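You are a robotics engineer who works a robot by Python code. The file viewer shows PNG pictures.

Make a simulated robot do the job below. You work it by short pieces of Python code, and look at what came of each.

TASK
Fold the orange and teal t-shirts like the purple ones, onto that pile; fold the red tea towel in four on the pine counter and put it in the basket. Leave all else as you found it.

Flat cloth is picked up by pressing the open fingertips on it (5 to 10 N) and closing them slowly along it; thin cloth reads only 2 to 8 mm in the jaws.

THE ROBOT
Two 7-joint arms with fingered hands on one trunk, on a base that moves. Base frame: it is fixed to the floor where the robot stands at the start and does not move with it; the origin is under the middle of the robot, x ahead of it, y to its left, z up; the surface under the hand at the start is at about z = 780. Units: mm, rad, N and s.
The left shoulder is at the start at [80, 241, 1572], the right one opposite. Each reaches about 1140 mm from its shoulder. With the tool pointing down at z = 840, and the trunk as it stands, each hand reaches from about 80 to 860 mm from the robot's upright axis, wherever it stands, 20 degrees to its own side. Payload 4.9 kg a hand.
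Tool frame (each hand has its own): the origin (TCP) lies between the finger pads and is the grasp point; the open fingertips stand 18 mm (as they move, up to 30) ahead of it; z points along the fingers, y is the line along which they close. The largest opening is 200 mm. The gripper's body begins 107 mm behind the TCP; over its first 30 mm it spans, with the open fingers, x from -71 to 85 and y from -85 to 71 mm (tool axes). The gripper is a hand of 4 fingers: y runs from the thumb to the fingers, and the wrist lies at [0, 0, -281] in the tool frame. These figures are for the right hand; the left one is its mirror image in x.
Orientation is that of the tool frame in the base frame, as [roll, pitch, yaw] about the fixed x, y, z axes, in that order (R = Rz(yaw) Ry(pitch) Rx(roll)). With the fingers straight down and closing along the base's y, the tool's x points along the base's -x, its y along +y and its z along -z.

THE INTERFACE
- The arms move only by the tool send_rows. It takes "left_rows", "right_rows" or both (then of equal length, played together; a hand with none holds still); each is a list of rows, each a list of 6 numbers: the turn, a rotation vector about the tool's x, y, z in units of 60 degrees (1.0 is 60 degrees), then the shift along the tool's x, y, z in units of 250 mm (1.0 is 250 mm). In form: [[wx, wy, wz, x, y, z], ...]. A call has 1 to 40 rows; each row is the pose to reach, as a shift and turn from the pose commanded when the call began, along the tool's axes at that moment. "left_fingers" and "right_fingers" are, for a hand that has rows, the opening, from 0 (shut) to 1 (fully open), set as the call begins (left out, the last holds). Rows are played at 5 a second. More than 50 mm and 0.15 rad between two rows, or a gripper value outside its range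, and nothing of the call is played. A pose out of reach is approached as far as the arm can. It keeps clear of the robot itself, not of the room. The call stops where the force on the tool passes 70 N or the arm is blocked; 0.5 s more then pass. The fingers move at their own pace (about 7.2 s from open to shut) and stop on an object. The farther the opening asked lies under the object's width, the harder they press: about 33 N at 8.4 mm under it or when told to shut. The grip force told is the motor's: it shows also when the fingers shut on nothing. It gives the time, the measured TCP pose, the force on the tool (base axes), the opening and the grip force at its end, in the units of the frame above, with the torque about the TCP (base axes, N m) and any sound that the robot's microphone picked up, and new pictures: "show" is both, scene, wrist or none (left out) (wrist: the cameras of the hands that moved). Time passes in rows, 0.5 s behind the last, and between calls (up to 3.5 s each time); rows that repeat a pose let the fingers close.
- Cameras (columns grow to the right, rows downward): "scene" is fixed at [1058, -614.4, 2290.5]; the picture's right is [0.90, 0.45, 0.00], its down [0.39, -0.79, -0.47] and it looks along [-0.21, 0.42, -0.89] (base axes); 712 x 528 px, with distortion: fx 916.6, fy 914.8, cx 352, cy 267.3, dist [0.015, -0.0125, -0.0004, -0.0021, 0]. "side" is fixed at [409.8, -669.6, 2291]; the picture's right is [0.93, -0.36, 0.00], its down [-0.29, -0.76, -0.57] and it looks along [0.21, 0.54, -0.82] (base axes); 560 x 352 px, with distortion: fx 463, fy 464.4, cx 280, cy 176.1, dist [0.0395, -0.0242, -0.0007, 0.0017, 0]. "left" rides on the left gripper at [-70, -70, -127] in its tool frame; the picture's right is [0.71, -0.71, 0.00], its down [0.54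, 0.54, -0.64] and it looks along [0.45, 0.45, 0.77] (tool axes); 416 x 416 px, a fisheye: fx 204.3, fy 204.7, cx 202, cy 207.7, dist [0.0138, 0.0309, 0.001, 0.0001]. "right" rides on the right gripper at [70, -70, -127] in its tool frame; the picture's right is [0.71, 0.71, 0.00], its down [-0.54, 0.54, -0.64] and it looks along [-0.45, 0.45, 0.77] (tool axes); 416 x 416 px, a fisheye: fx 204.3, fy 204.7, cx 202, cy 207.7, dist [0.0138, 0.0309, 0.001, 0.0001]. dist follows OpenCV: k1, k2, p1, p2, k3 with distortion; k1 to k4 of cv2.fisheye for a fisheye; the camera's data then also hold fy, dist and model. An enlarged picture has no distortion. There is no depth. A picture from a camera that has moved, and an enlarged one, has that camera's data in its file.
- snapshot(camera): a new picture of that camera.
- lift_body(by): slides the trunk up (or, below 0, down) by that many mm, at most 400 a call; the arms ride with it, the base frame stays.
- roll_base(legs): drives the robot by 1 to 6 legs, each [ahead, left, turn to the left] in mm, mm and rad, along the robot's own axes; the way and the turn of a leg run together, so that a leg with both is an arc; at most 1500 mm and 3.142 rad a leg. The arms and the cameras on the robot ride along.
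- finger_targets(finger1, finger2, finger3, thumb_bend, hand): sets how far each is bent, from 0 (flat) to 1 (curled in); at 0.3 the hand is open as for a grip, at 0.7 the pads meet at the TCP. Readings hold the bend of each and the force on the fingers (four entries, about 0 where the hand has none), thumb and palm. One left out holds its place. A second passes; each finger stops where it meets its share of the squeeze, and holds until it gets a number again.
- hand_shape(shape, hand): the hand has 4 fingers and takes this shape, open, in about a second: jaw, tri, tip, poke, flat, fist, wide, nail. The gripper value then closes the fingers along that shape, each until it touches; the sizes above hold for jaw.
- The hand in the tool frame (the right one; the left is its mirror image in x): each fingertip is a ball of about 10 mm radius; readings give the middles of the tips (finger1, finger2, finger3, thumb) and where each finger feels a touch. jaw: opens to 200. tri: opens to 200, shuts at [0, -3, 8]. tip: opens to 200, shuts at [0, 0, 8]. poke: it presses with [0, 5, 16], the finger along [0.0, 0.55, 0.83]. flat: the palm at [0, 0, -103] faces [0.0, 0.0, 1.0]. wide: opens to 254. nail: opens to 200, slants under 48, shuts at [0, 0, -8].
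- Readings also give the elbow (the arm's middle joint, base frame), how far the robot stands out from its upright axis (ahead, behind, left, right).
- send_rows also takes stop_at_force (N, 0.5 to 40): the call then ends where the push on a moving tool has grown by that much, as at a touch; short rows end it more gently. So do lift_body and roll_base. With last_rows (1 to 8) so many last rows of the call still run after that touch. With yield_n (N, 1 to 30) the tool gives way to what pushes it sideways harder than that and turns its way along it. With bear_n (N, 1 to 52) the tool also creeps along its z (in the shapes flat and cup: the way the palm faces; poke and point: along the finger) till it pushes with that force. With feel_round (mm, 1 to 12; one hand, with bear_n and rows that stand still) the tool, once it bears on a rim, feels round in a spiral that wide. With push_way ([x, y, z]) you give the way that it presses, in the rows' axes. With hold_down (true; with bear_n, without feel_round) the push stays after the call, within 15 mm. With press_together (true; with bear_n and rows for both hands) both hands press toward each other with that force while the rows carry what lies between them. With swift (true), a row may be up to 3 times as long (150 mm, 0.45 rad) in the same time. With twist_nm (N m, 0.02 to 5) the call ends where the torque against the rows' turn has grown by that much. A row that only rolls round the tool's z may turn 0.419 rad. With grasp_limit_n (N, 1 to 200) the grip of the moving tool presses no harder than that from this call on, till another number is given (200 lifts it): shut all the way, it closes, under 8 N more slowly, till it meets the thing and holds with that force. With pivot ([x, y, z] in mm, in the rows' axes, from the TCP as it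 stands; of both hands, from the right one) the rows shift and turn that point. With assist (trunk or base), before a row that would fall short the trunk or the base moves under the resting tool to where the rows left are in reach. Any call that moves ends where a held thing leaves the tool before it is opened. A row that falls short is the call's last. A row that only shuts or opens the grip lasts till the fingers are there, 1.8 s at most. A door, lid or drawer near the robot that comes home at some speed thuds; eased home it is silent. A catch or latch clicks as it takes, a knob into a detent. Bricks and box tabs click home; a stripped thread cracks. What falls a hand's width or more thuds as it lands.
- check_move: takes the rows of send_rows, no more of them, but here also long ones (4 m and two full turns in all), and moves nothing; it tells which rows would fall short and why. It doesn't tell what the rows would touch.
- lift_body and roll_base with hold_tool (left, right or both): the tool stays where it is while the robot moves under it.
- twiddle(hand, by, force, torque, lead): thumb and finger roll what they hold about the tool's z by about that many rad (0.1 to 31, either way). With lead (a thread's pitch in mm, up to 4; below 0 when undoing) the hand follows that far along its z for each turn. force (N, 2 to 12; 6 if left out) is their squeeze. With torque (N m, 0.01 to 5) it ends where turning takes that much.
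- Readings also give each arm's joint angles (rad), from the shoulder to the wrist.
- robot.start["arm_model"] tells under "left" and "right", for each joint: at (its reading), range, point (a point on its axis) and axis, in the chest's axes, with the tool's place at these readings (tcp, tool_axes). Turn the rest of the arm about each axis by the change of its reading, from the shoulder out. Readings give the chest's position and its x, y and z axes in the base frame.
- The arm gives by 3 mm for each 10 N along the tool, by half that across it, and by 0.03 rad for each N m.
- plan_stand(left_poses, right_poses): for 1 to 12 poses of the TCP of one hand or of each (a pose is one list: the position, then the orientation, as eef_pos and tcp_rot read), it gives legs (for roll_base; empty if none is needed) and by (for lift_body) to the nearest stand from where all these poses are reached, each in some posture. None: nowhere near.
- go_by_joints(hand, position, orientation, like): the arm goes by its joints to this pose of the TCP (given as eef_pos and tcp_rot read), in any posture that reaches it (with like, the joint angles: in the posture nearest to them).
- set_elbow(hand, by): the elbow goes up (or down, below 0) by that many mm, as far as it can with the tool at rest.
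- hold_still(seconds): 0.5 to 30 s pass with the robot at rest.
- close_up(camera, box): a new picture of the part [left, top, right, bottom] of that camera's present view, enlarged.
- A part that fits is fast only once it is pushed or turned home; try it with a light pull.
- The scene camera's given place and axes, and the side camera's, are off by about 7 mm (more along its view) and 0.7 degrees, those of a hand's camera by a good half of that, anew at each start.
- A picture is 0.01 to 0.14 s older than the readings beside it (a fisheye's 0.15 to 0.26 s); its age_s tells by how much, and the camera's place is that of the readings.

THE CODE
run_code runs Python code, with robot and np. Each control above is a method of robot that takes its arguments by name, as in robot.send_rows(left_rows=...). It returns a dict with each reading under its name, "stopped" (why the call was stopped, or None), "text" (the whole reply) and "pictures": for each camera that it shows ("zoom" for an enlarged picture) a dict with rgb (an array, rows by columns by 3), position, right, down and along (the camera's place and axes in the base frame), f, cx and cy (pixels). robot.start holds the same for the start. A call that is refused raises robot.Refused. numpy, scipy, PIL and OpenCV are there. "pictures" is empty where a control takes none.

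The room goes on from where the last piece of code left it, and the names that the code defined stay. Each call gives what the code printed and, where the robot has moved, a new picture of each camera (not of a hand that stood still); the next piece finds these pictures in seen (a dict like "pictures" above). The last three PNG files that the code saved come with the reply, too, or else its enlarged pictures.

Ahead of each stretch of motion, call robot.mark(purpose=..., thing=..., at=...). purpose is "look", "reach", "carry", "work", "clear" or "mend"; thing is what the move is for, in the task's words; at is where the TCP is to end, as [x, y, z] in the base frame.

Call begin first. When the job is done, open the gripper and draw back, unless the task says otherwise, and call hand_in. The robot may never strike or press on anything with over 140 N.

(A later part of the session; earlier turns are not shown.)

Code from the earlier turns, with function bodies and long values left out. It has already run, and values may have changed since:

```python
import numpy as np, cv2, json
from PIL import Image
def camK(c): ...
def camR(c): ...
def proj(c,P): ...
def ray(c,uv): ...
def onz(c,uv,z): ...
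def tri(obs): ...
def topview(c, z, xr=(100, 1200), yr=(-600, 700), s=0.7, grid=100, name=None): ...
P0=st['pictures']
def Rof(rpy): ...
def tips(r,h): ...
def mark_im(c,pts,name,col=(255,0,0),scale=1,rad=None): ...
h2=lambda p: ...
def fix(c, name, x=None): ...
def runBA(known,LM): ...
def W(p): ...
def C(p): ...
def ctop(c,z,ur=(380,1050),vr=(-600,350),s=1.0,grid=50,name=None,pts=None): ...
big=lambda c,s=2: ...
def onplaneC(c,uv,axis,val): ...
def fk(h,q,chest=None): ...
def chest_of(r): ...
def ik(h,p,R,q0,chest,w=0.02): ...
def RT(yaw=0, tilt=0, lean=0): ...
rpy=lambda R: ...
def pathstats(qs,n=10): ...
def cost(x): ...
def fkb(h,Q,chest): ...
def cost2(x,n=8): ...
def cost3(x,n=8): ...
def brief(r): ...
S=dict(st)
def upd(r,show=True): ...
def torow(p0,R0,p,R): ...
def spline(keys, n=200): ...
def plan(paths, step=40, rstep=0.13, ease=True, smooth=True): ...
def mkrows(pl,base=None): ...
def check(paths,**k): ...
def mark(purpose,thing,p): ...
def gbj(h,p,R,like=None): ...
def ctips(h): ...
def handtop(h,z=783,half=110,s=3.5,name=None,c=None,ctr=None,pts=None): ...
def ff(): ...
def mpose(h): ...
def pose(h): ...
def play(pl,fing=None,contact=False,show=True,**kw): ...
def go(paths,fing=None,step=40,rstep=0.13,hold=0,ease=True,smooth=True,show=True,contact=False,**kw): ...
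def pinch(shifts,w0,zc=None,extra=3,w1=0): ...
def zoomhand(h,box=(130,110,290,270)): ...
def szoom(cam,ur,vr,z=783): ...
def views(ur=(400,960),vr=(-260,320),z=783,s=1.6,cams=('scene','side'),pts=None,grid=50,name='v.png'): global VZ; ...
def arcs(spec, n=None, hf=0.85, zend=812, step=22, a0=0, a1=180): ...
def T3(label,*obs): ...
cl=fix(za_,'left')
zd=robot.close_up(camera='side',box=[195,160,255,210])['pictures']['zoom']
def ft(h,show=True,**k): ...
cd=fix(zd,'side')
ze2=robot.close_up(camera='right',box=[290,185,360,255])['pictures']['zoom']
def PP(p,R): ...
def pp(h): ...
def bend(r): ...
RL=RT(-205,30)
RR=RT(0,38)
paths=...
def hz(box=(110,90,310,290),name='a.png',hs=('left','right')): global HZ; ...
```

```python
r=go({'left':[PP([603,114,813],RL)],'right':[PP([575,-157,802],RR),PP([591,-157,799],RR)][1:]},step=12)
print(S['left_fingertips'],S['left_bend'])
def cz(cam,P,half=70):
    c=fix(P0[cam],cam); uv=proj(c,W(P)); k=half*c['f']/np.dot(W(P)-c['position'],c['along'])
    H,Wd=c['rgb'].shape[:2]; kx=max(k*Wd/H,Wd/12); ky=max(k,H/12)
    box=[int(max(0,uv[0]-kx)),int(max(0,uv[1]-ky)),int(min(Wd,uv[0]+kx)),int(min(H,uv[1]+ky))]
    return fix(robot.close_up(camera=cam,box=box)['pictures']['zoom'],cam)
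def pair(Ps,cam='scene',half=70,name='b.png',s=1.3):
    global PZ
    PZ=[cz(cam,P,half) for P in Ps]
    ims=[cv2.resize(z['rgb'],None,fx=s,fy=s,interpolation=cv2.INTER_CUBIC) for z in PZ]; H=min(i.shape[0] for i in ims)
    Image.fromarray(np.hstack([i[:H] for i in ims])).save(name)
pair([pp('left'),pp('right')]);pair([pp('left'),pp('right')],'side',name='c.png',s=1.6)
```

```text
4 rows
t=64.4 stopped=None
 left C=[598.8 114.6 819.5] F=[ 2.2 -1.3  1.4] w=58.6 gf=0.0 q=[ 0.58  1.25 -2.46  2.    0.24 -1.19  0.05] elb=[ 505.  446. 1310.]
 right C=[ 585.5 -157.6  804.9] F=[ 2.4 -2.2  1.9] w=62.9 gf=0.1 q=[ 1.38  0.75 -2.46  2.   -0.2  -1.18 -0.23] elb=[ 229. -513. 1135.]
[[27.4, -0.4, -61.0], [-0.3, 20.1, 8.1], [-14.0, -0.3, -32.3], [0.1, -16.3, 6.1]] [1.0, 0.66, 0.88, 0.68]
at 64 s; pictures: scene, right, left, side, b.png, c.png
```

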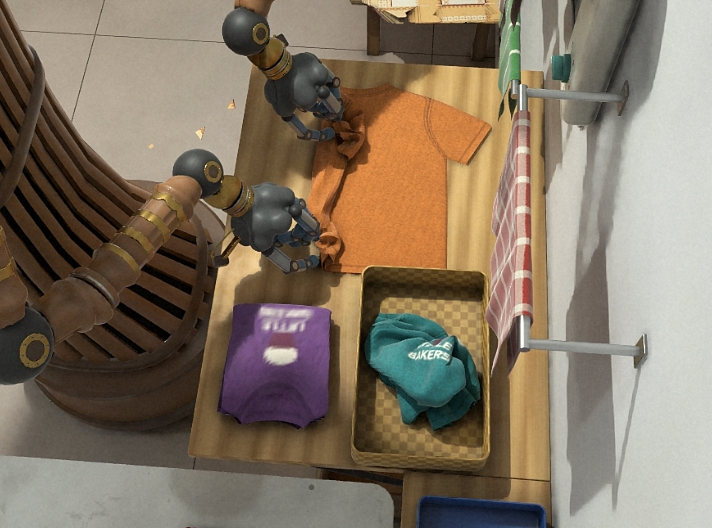

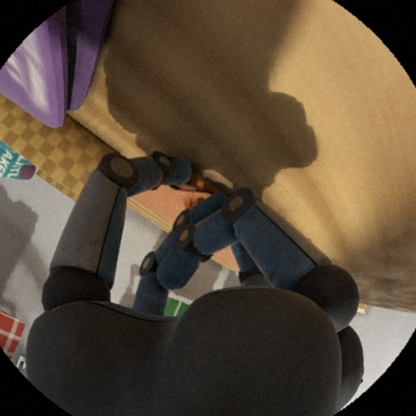

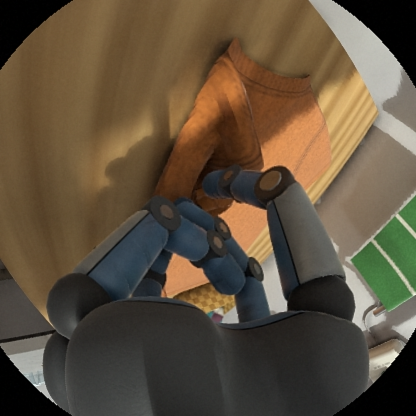

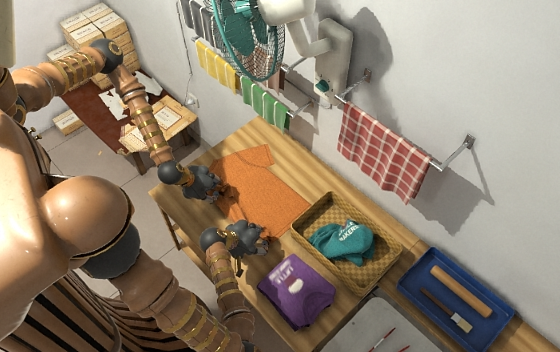

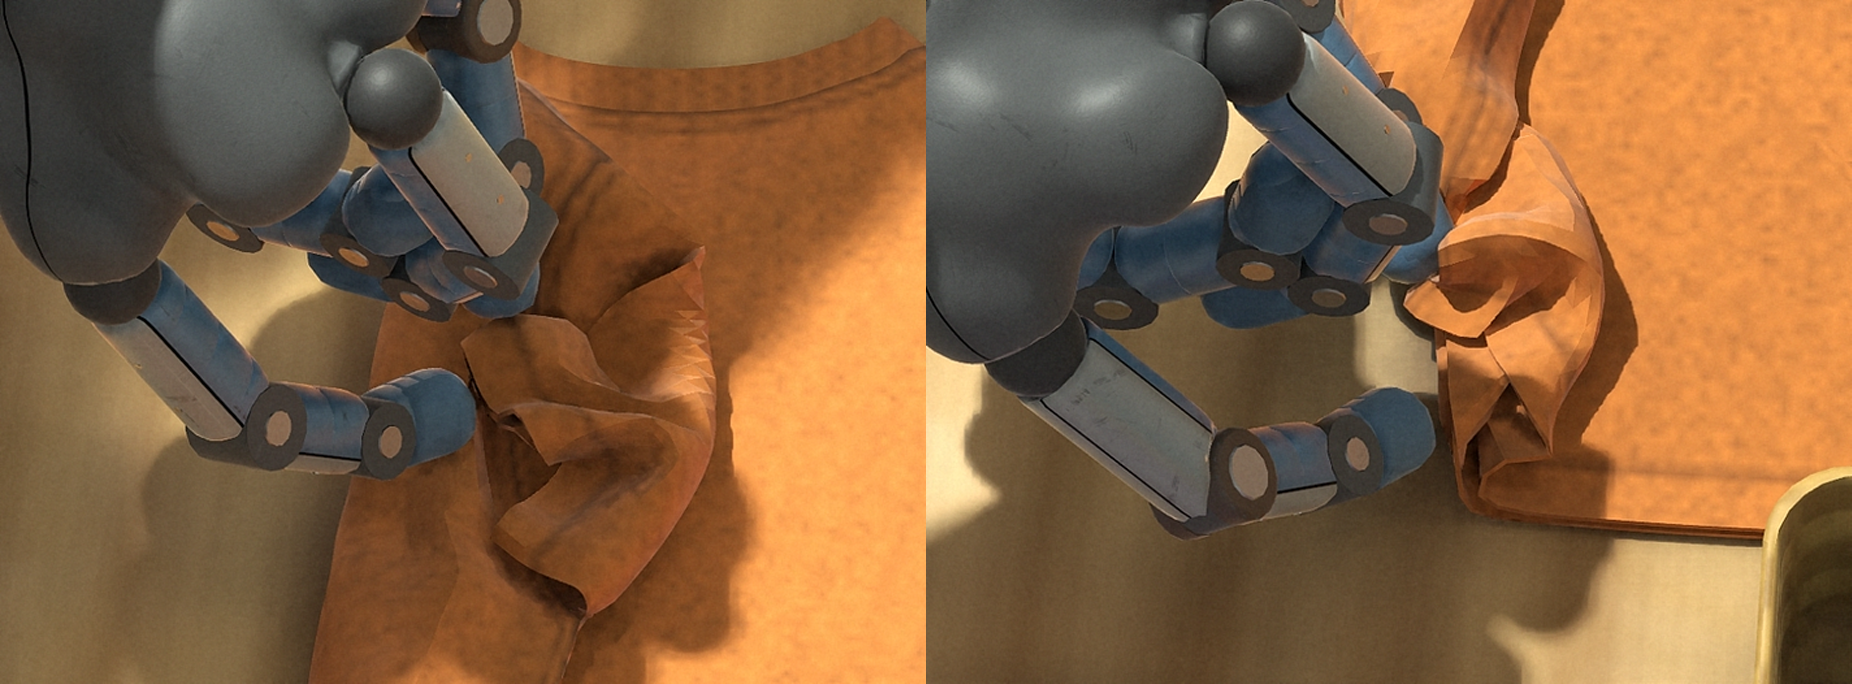

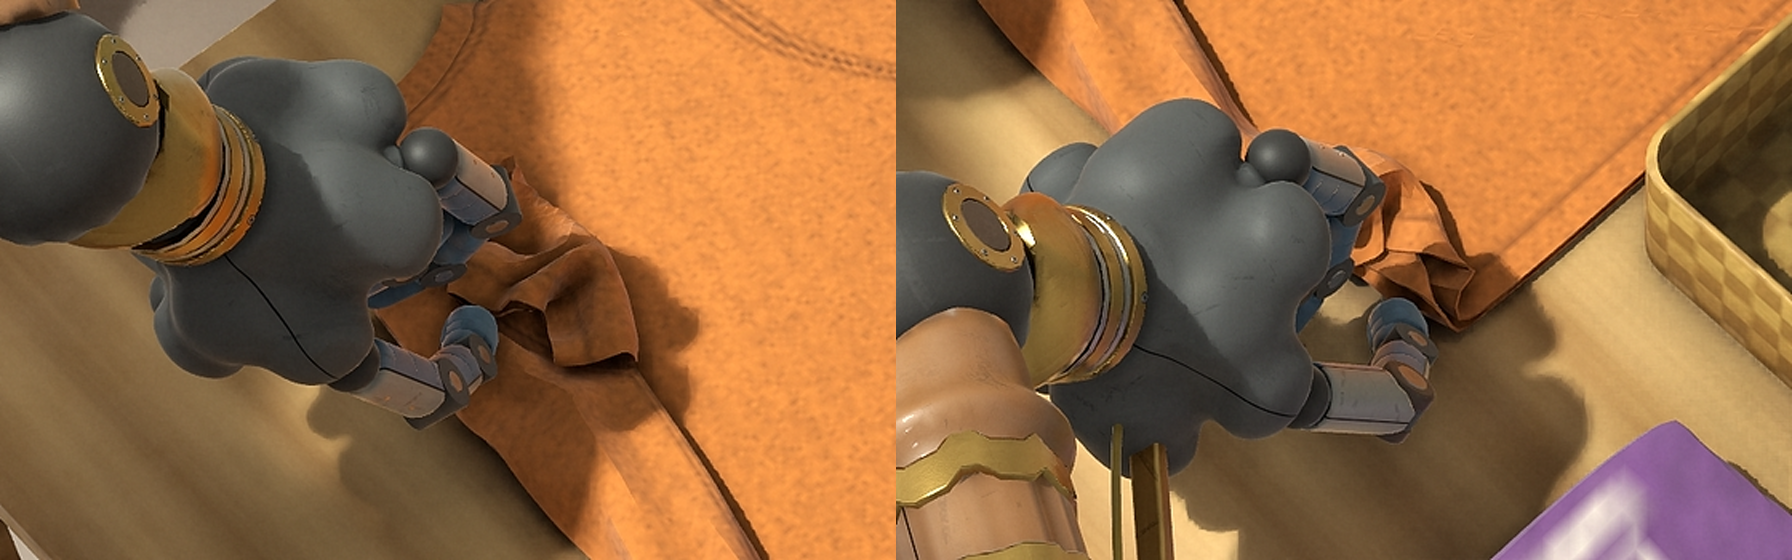

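```python
r=go({'left':[PP([607,113,812],RL)],'right':[PP([595,-157,799],RR)]},step=12,show=False)
ft('left',finger2=0.72,thumb_bend=0.72);ft('right',finger2=0.72,thumb_bend=0.72)
pair([pp('left'),pp('right')]);hz()
```

```text
t 66.0 left [[26.3, 0.1, -61.4], [0.2, 13.5, 9.6], [-14.0, -0.3, -32.3], [0.0, -3.0, 2.7]] [1.0, 0.68, 0.88, 0.73] [0.0, 0.1, 0.1, 0.0, 0.0, 0.1] gf 0.1 w 53.6 F [ 1.5 -1.5  0.3] z 818.8
t 67.1 right [[-25.5, 0.4, -61.4], [0.4, 10.3, 7.5], [16.2, 0.3, -31.2], [-0.3, -5.4, 5.4]] [1.0, 0.7, 0.88, 0.73] [0.0, 0.0, 0.0, 0.0, 0.1, 0.0] gf 0.2 w 56.1 F [ 1.2 -0.6  3.6] z 805.6
at 67 s; pictures: scene, right, left, side, b.png, a.png
```

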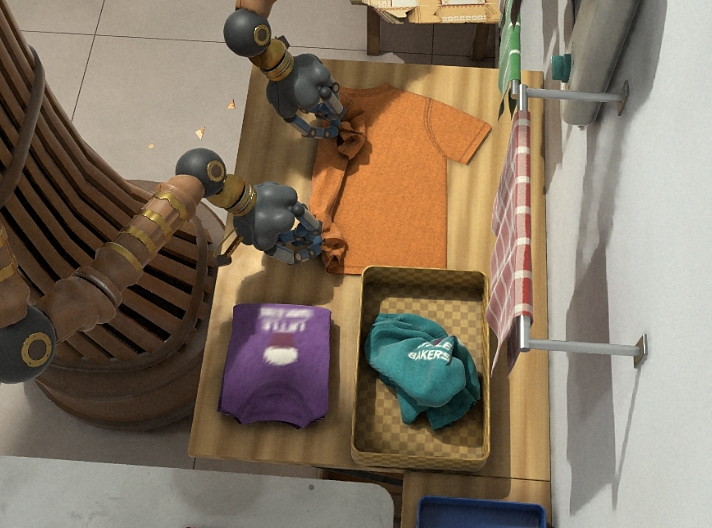

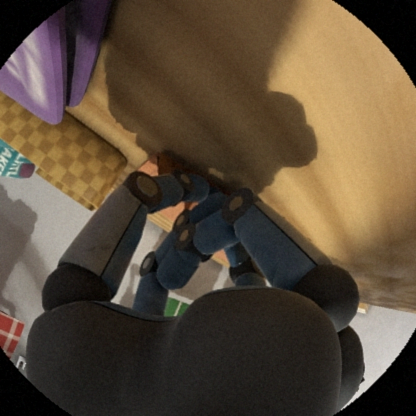

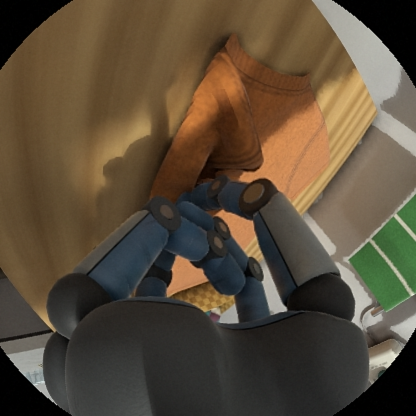

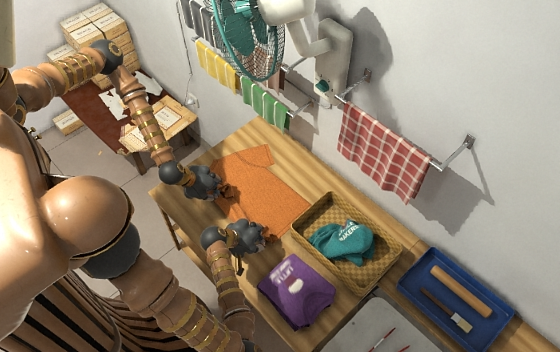

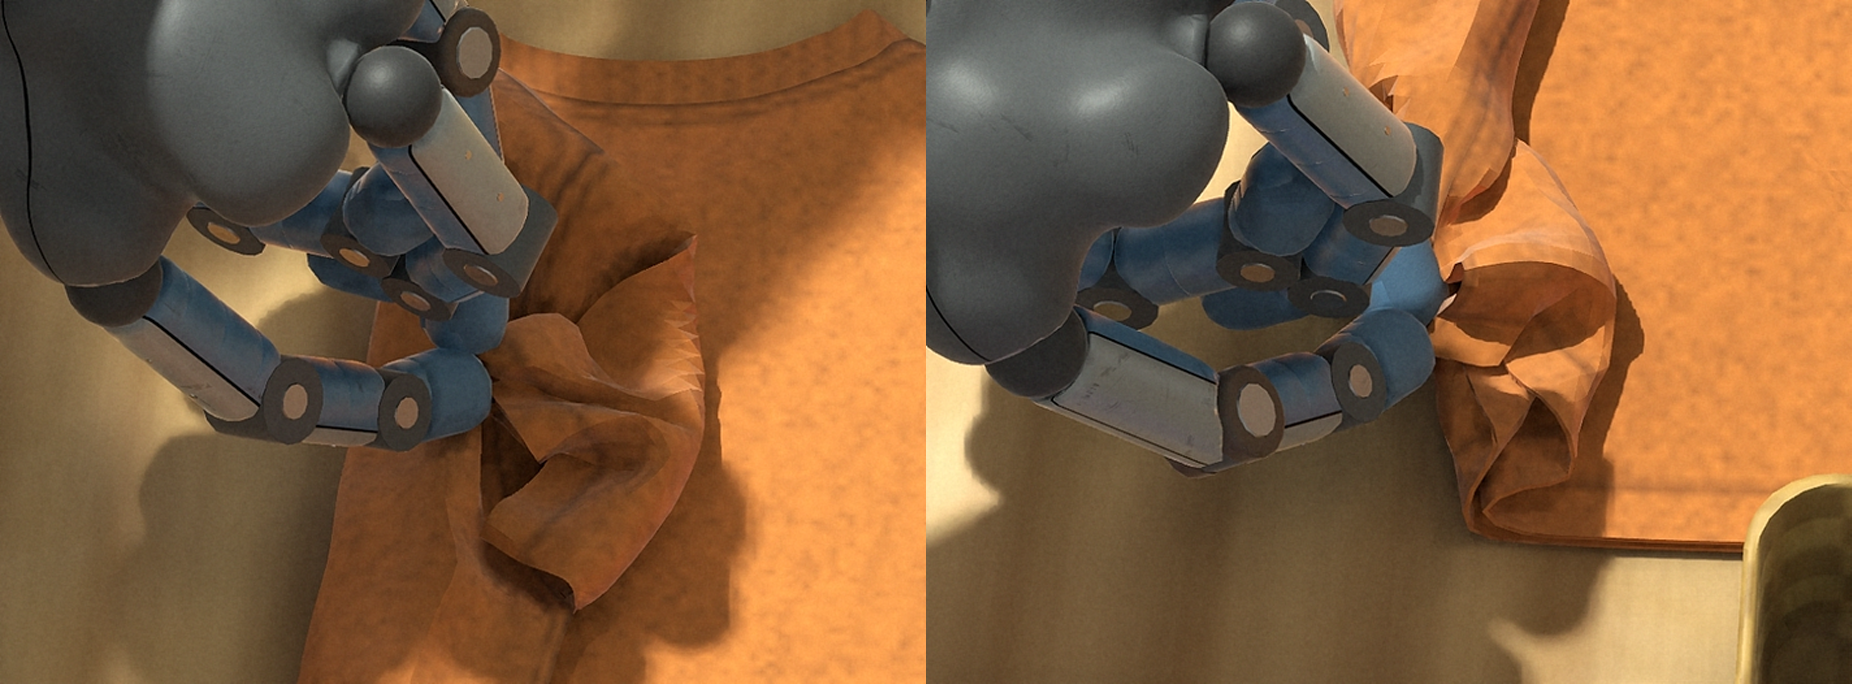

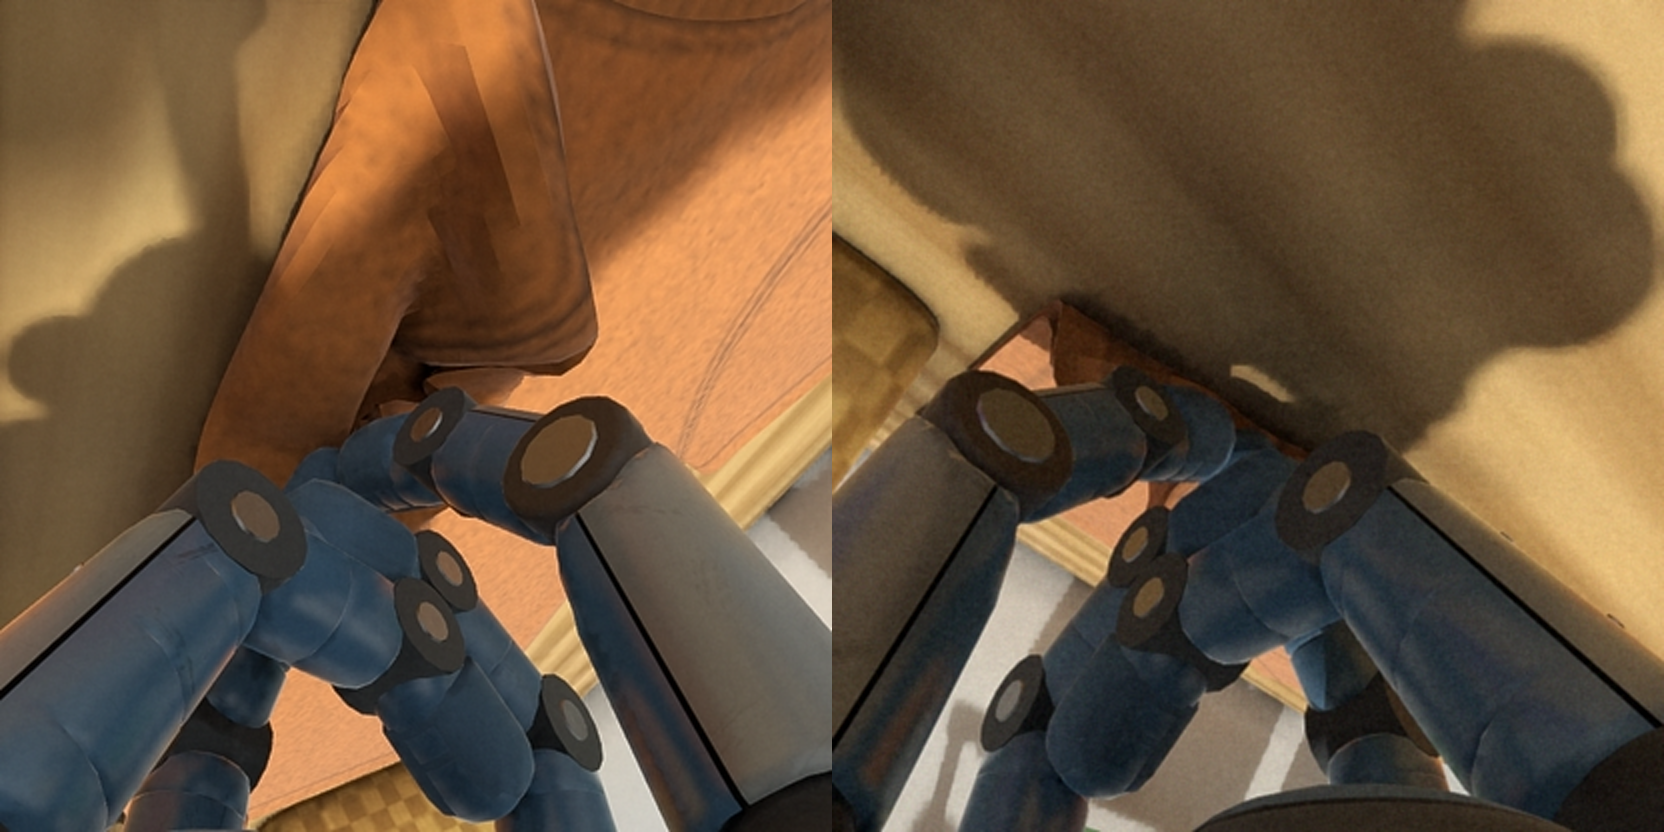

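```python
mark('mend','orange t-shirt: draw the near flap out straight',[640,-185,805])
r=go({'left':[PP([600,125,870],RT(-195,15)),PP([600,135,925],RT(-185,5))],'right':[PP([592,-168,825],RT(0,25)),PP([590,-188,852],RT(0,10))]},step=18)
pair([pp('left')-[0,0,50],pp('right')-[0,0,30]],half=110);pair([pp('left')-[0,0,50],pp('right')-[0,0,30]],'side',half=110,name='c.png',s=1.6);hz((40,30,340,330))
```

```text
7 rows
t=68.2 stopped=stopped in row 4 (left hand): the held thing left the tool; the commanded pose is now the measured one
 left C=[598.2 124.6 876.2] F=[ 0.5 -2.9  0.1] w=55.8 gf=0.1 q=[ 0.63  1.39 -2.31  2.06  0.68 -1.1  -0.03] elb=[ 514.  472. 1373.]
 right C=[ 589.1 -168.5  831.5] F=[ 0.8 -0.7  2.9] w=56.1 gf=0.0 q=[ 1.29  0.8  -2.26  2.06  0.19 -1.32 -0.4 ] elb=[ 264. -522. 1151.]
at 68 s; pictures: scene, right, left, side, b.png, c.png, a.png
```

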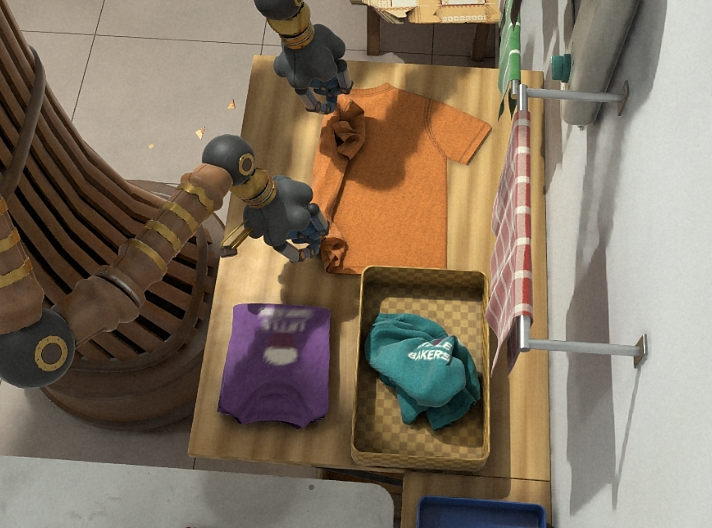

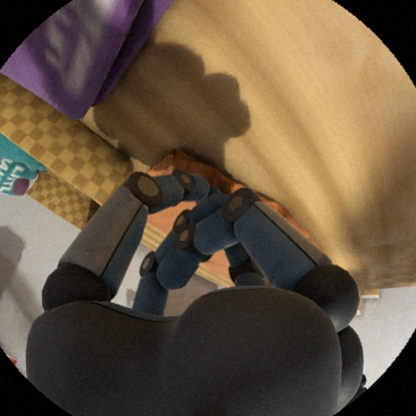

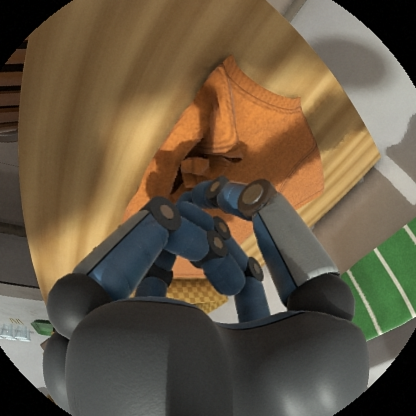

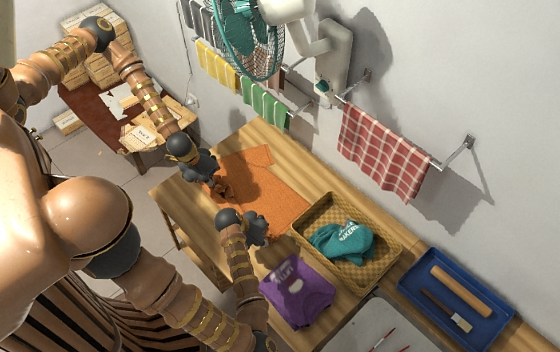

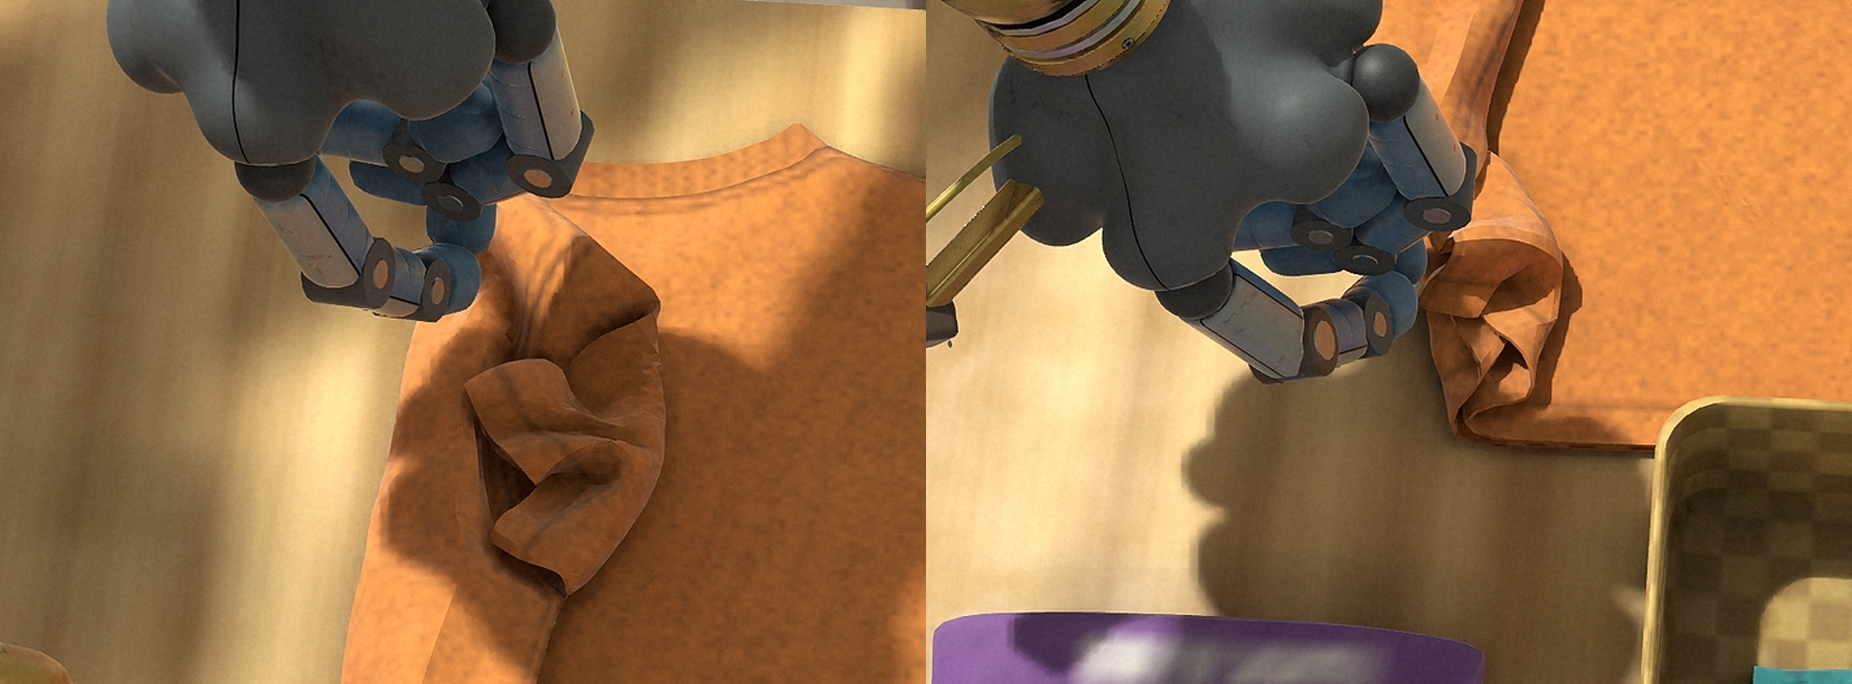

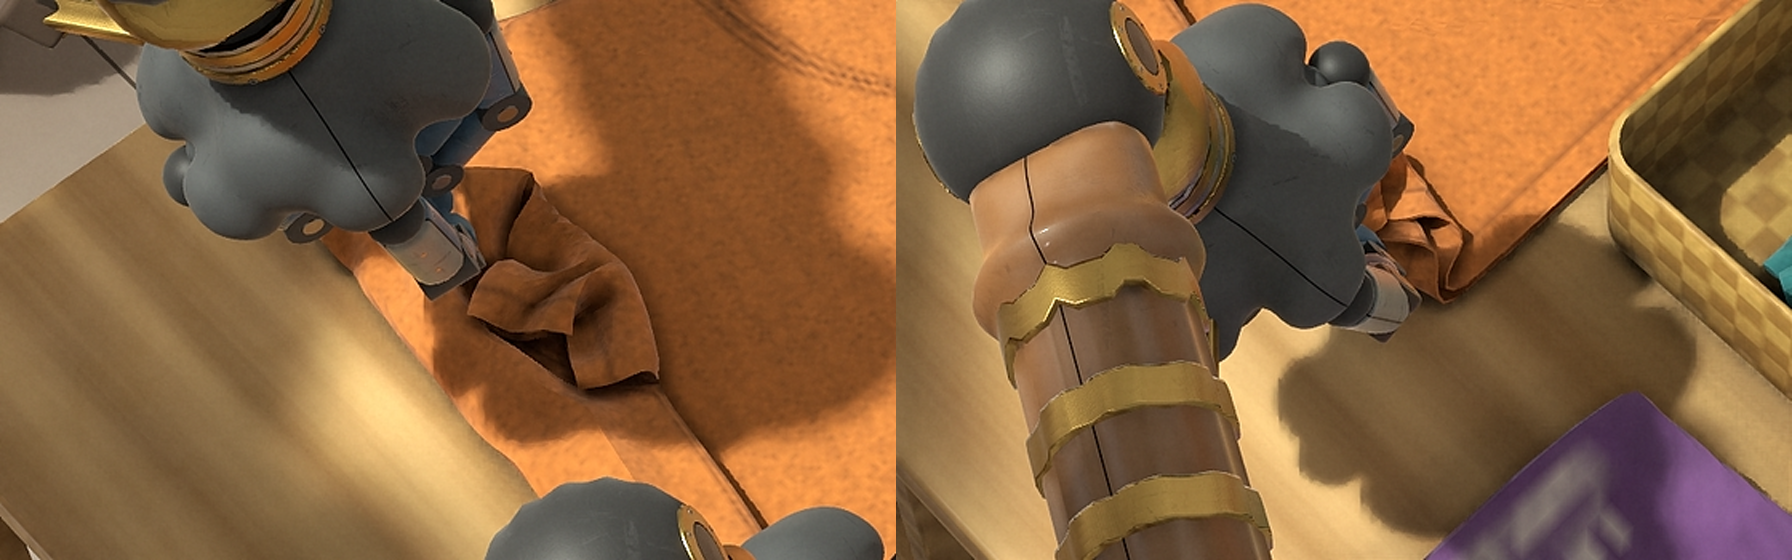

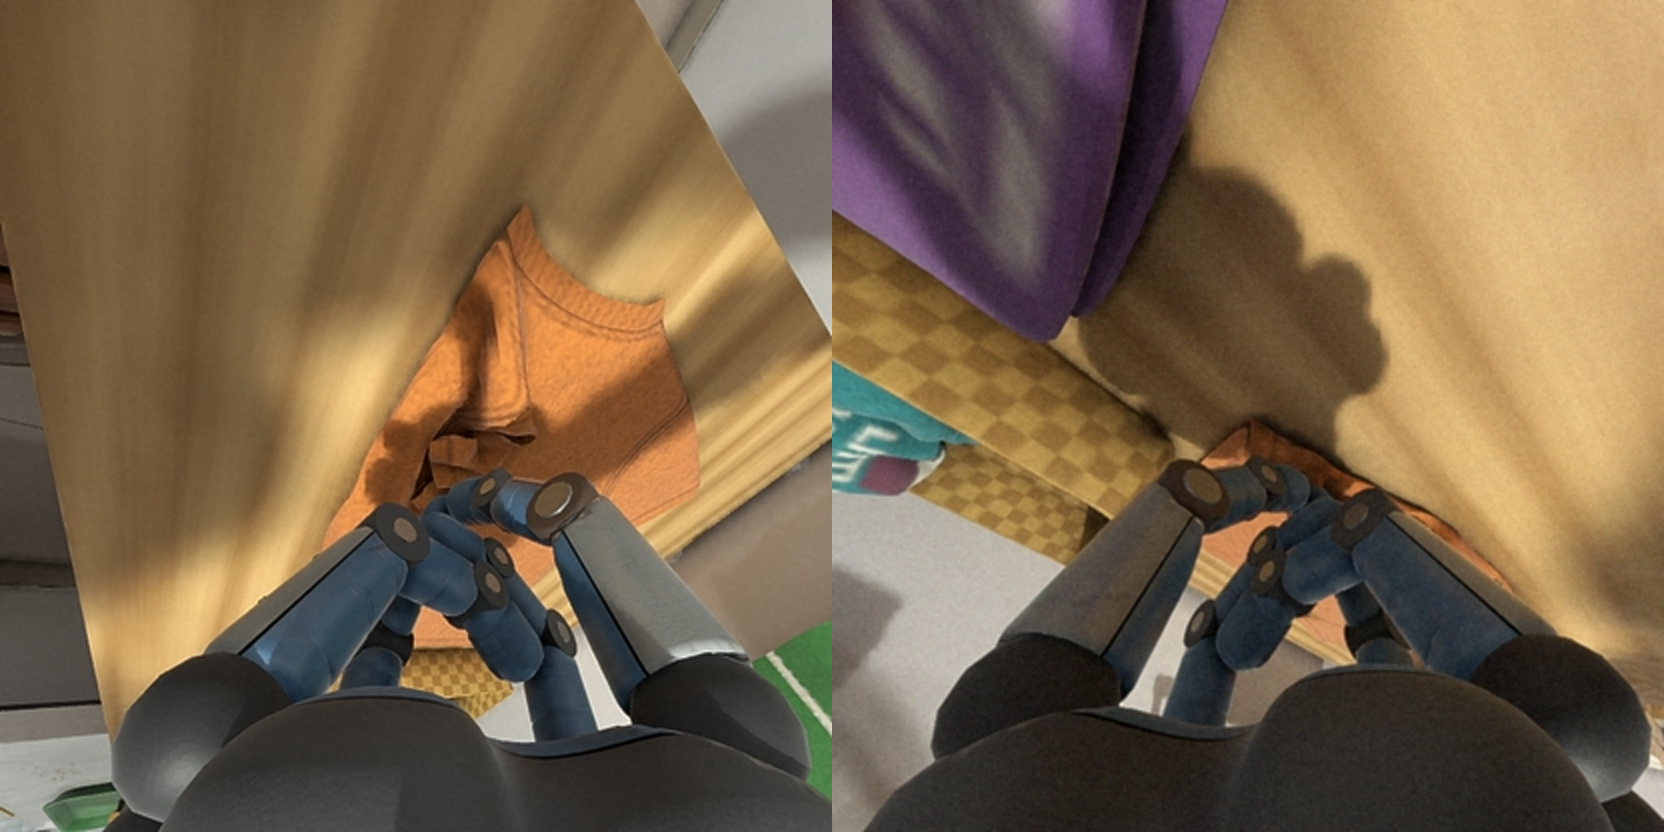

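```python
zd=cz('side',[615,105,805],60);zs=cz('scene',[615,105,805],60)
ze=cz('side',[600,-155,800],60);zt=cz('scene',[600,-155,800],60)
def ann(c,pts,s=1.5):
    im=cv2.resize(c['rgb'],None,fx=s,fy=s,interpolation=cv2.INTER_CUBIC)
    for i,p in enumerate(pts):
        uv=(proj(c,W(p))+.5)*s-.5; cv2.circle(im,(int(uv[0]),int(uv[1])),5,(0,255,255),1); cv2.putText(im,str(i),(int(uv[0])+6,int(uv[1])),0,0.5,(0,255,255),1)
    return im
def side_by(ims,name):
    H=max(i.shape[0] for i in ims); Image.fromarray(np.hstack([np.pad(i,((0,H-i.shape[0]),(0,0),(0,0))) for i in ims])).save(name)
side_by([ann(zs,[[598,112,811],[616,112,810]],1.3),ann(zd,[[598,112,811],[616,112,810]],1.6)],'a.png')
side_by([ann(zt,[[590,-155,795],[606,-158,802]],1.3),ann(ze,[[590,-155,795],[606,-158,802]],1.6)],'b.png')
```

```text
at 68 s; pictures: a.png, b.png
```

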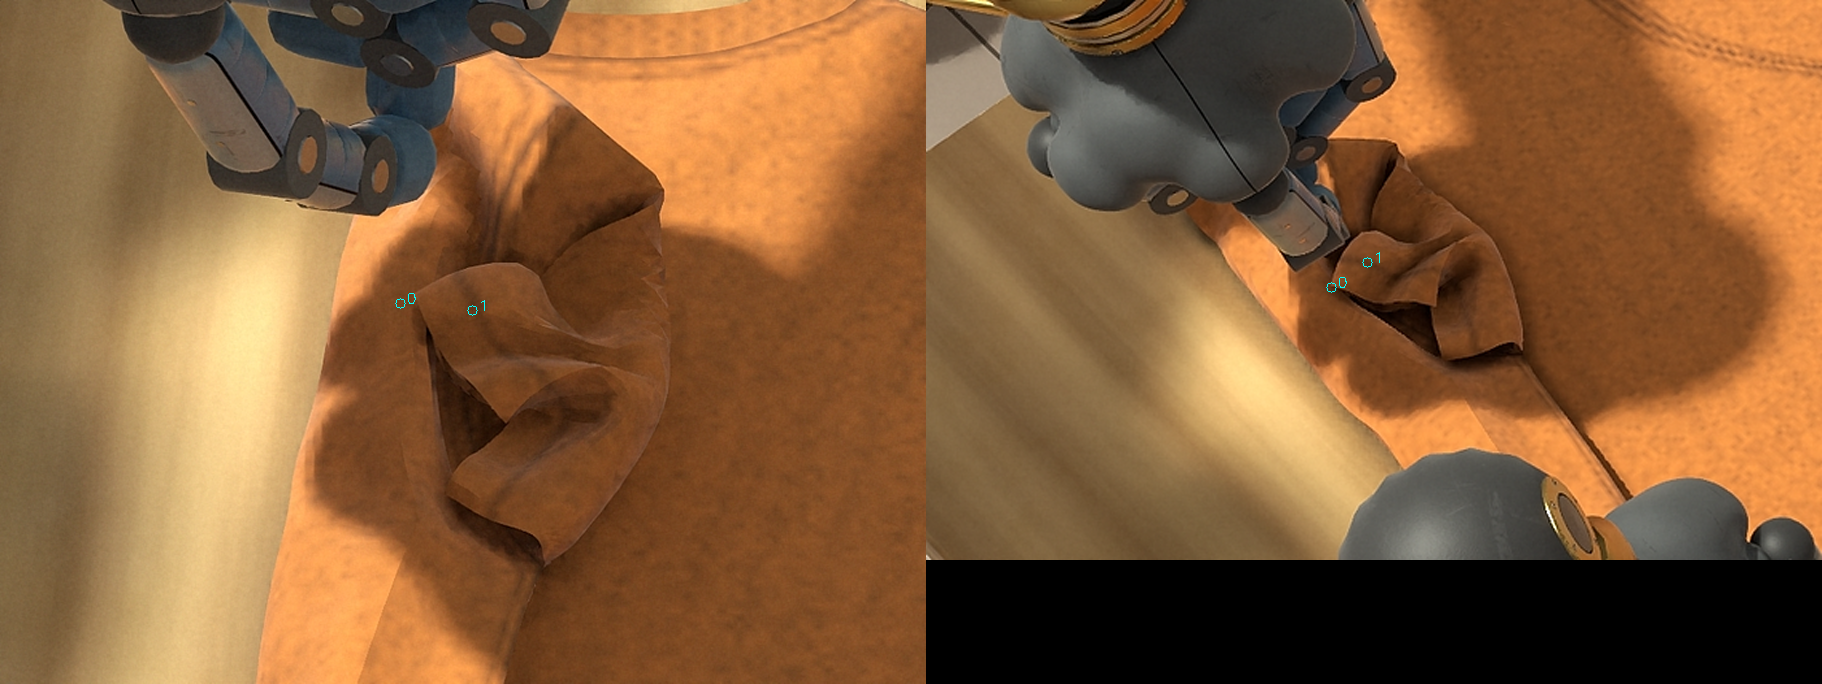

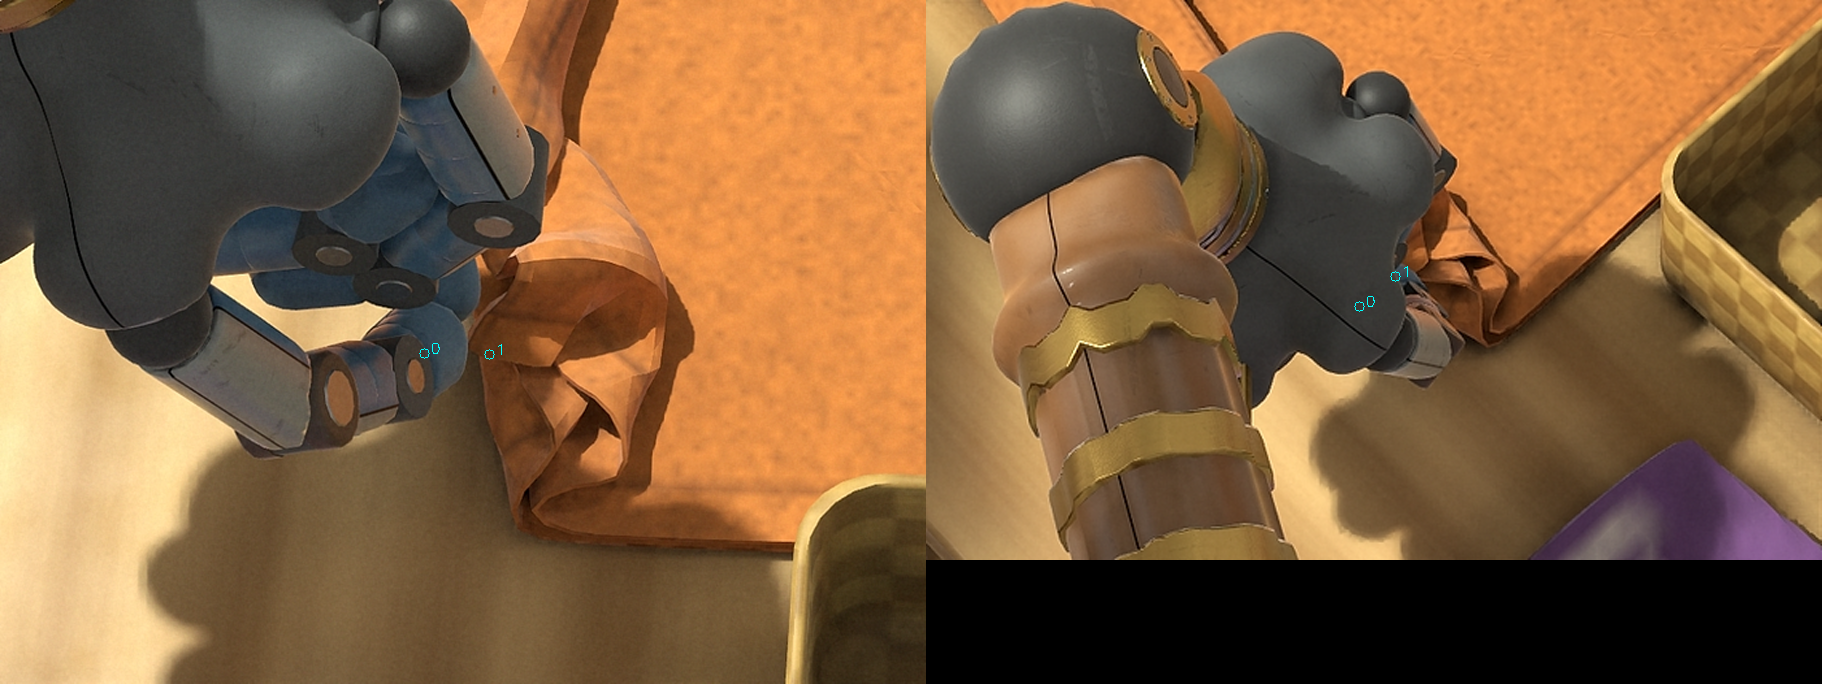

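```python
mark('mend','orange t-shirt: sleeve tip',[620,112,815])
ft('left',finger2=bend(23),thumb_bend=bend(23))
RL=RT(-195,20)
r=go({'left':[PP([606,114,835],RL),PP([621,112,806],RL)]},step=15,show=False)
ft('left',finger2=0.76,thumb_bend=0.76)
a=cz('scene',pp('left'),60);b=cz('side',pp('left'),60);side_by([ann(a,[pp('left')],1.3),ann(b,[pp('left')],1.6)],'a.png')
```

```text
t 69.2 left [[26.3, 0.1, -61.4], [0.2, 24.6, 7.9], [-14.0, -0.3, -32.3], [-0.6, -21.1, 4.5]] [1.0, 0.64, 0.88, 0.65] [0.1, 0.0, 0.0, 0.0, 0.0, 0.0] gf 0.0 w 59.8 F [ 0.7 -2.6  0.6] z 876.2
t 71.7 left [[26.3, 0.1, -61.4], [0.1, 14.4, 6.7], [-14.0, -0.3, -32.3], [-0.2, -6.2, 4.6]] [1.0, 0.69, 0.88, 0.72] [0.1, 0.0, 0.1, 0.0, 0.0, 0.1] gf 0.0 w 57.4 F [-1.2 -1.3  2.6] z 813.9
at 72 s; pictures: scene, left, side, a.png
```

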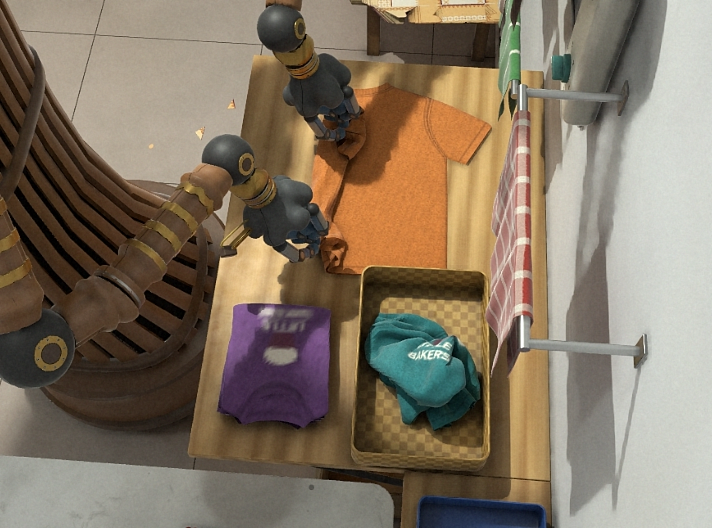

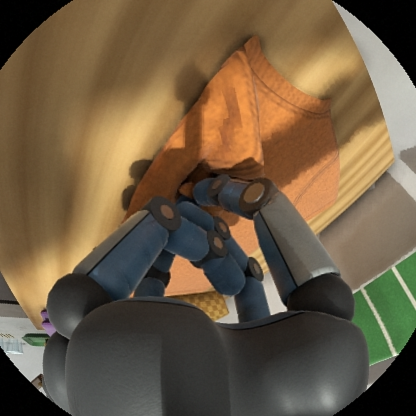

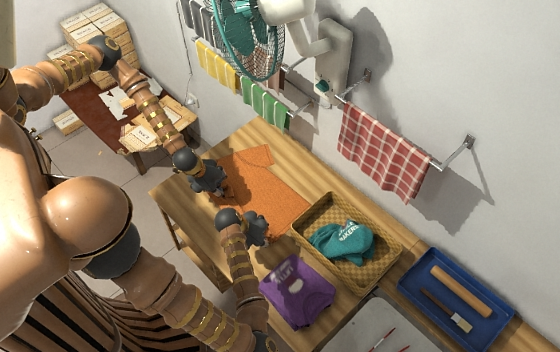

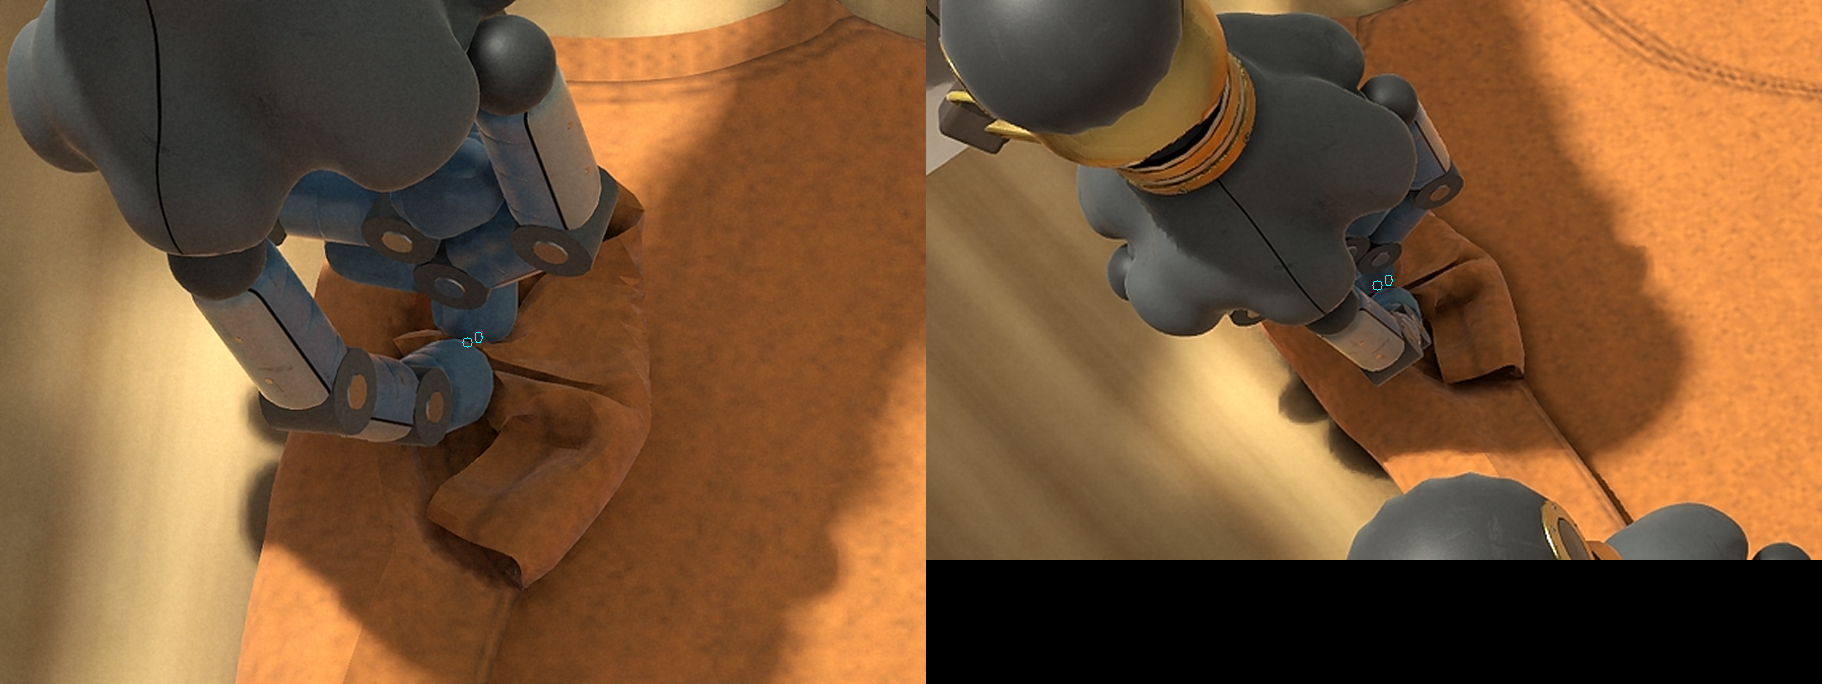

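```python
r=go({'left':[PP([612,122,865],RT(-190,10)),PP([595,135,915],RT(-185,0))]},step=18)
print(S['left_fingertips'],S['left_bend'])
P=pp('left')-[0,0,50];a=cz('scene',P,110);b=cz('side',P,110);side_by([ann(a,[pp('left')],1.3),ann(b,[pp('left')],1.6)],'a.png')
```

```text
7 rows
t=73.6 stopped=None
 left C=[595.  134.9 922.8] F=[ 2.2 -0.9 -0.3] w=57.4 gf=0.0 q=[ 0.65  1.48 -2.18  2.    1.19 -1.07 -0.19] elb=[ 516.  485. 1415.]
 right C=[ 588.9 -168.3  831.5] F=[ 1.7 -0.9  2.6] w=56.1 gf=0.0 q=[ 1.29  0.8  -2.26  2.06  0.19 -1.32 -0.4 ] elb=[ 264. -522. 1150.]
[[26.3, 0.1, -61.4], [0.1, 14.4, 6.7], [-14.0, -0.3, -32.3], [-0.2, -6.2, 4.6]] [1.0, 0.69, 0.88, 0.72]
at 74 s; pictures: scene, left, side, a.png
```

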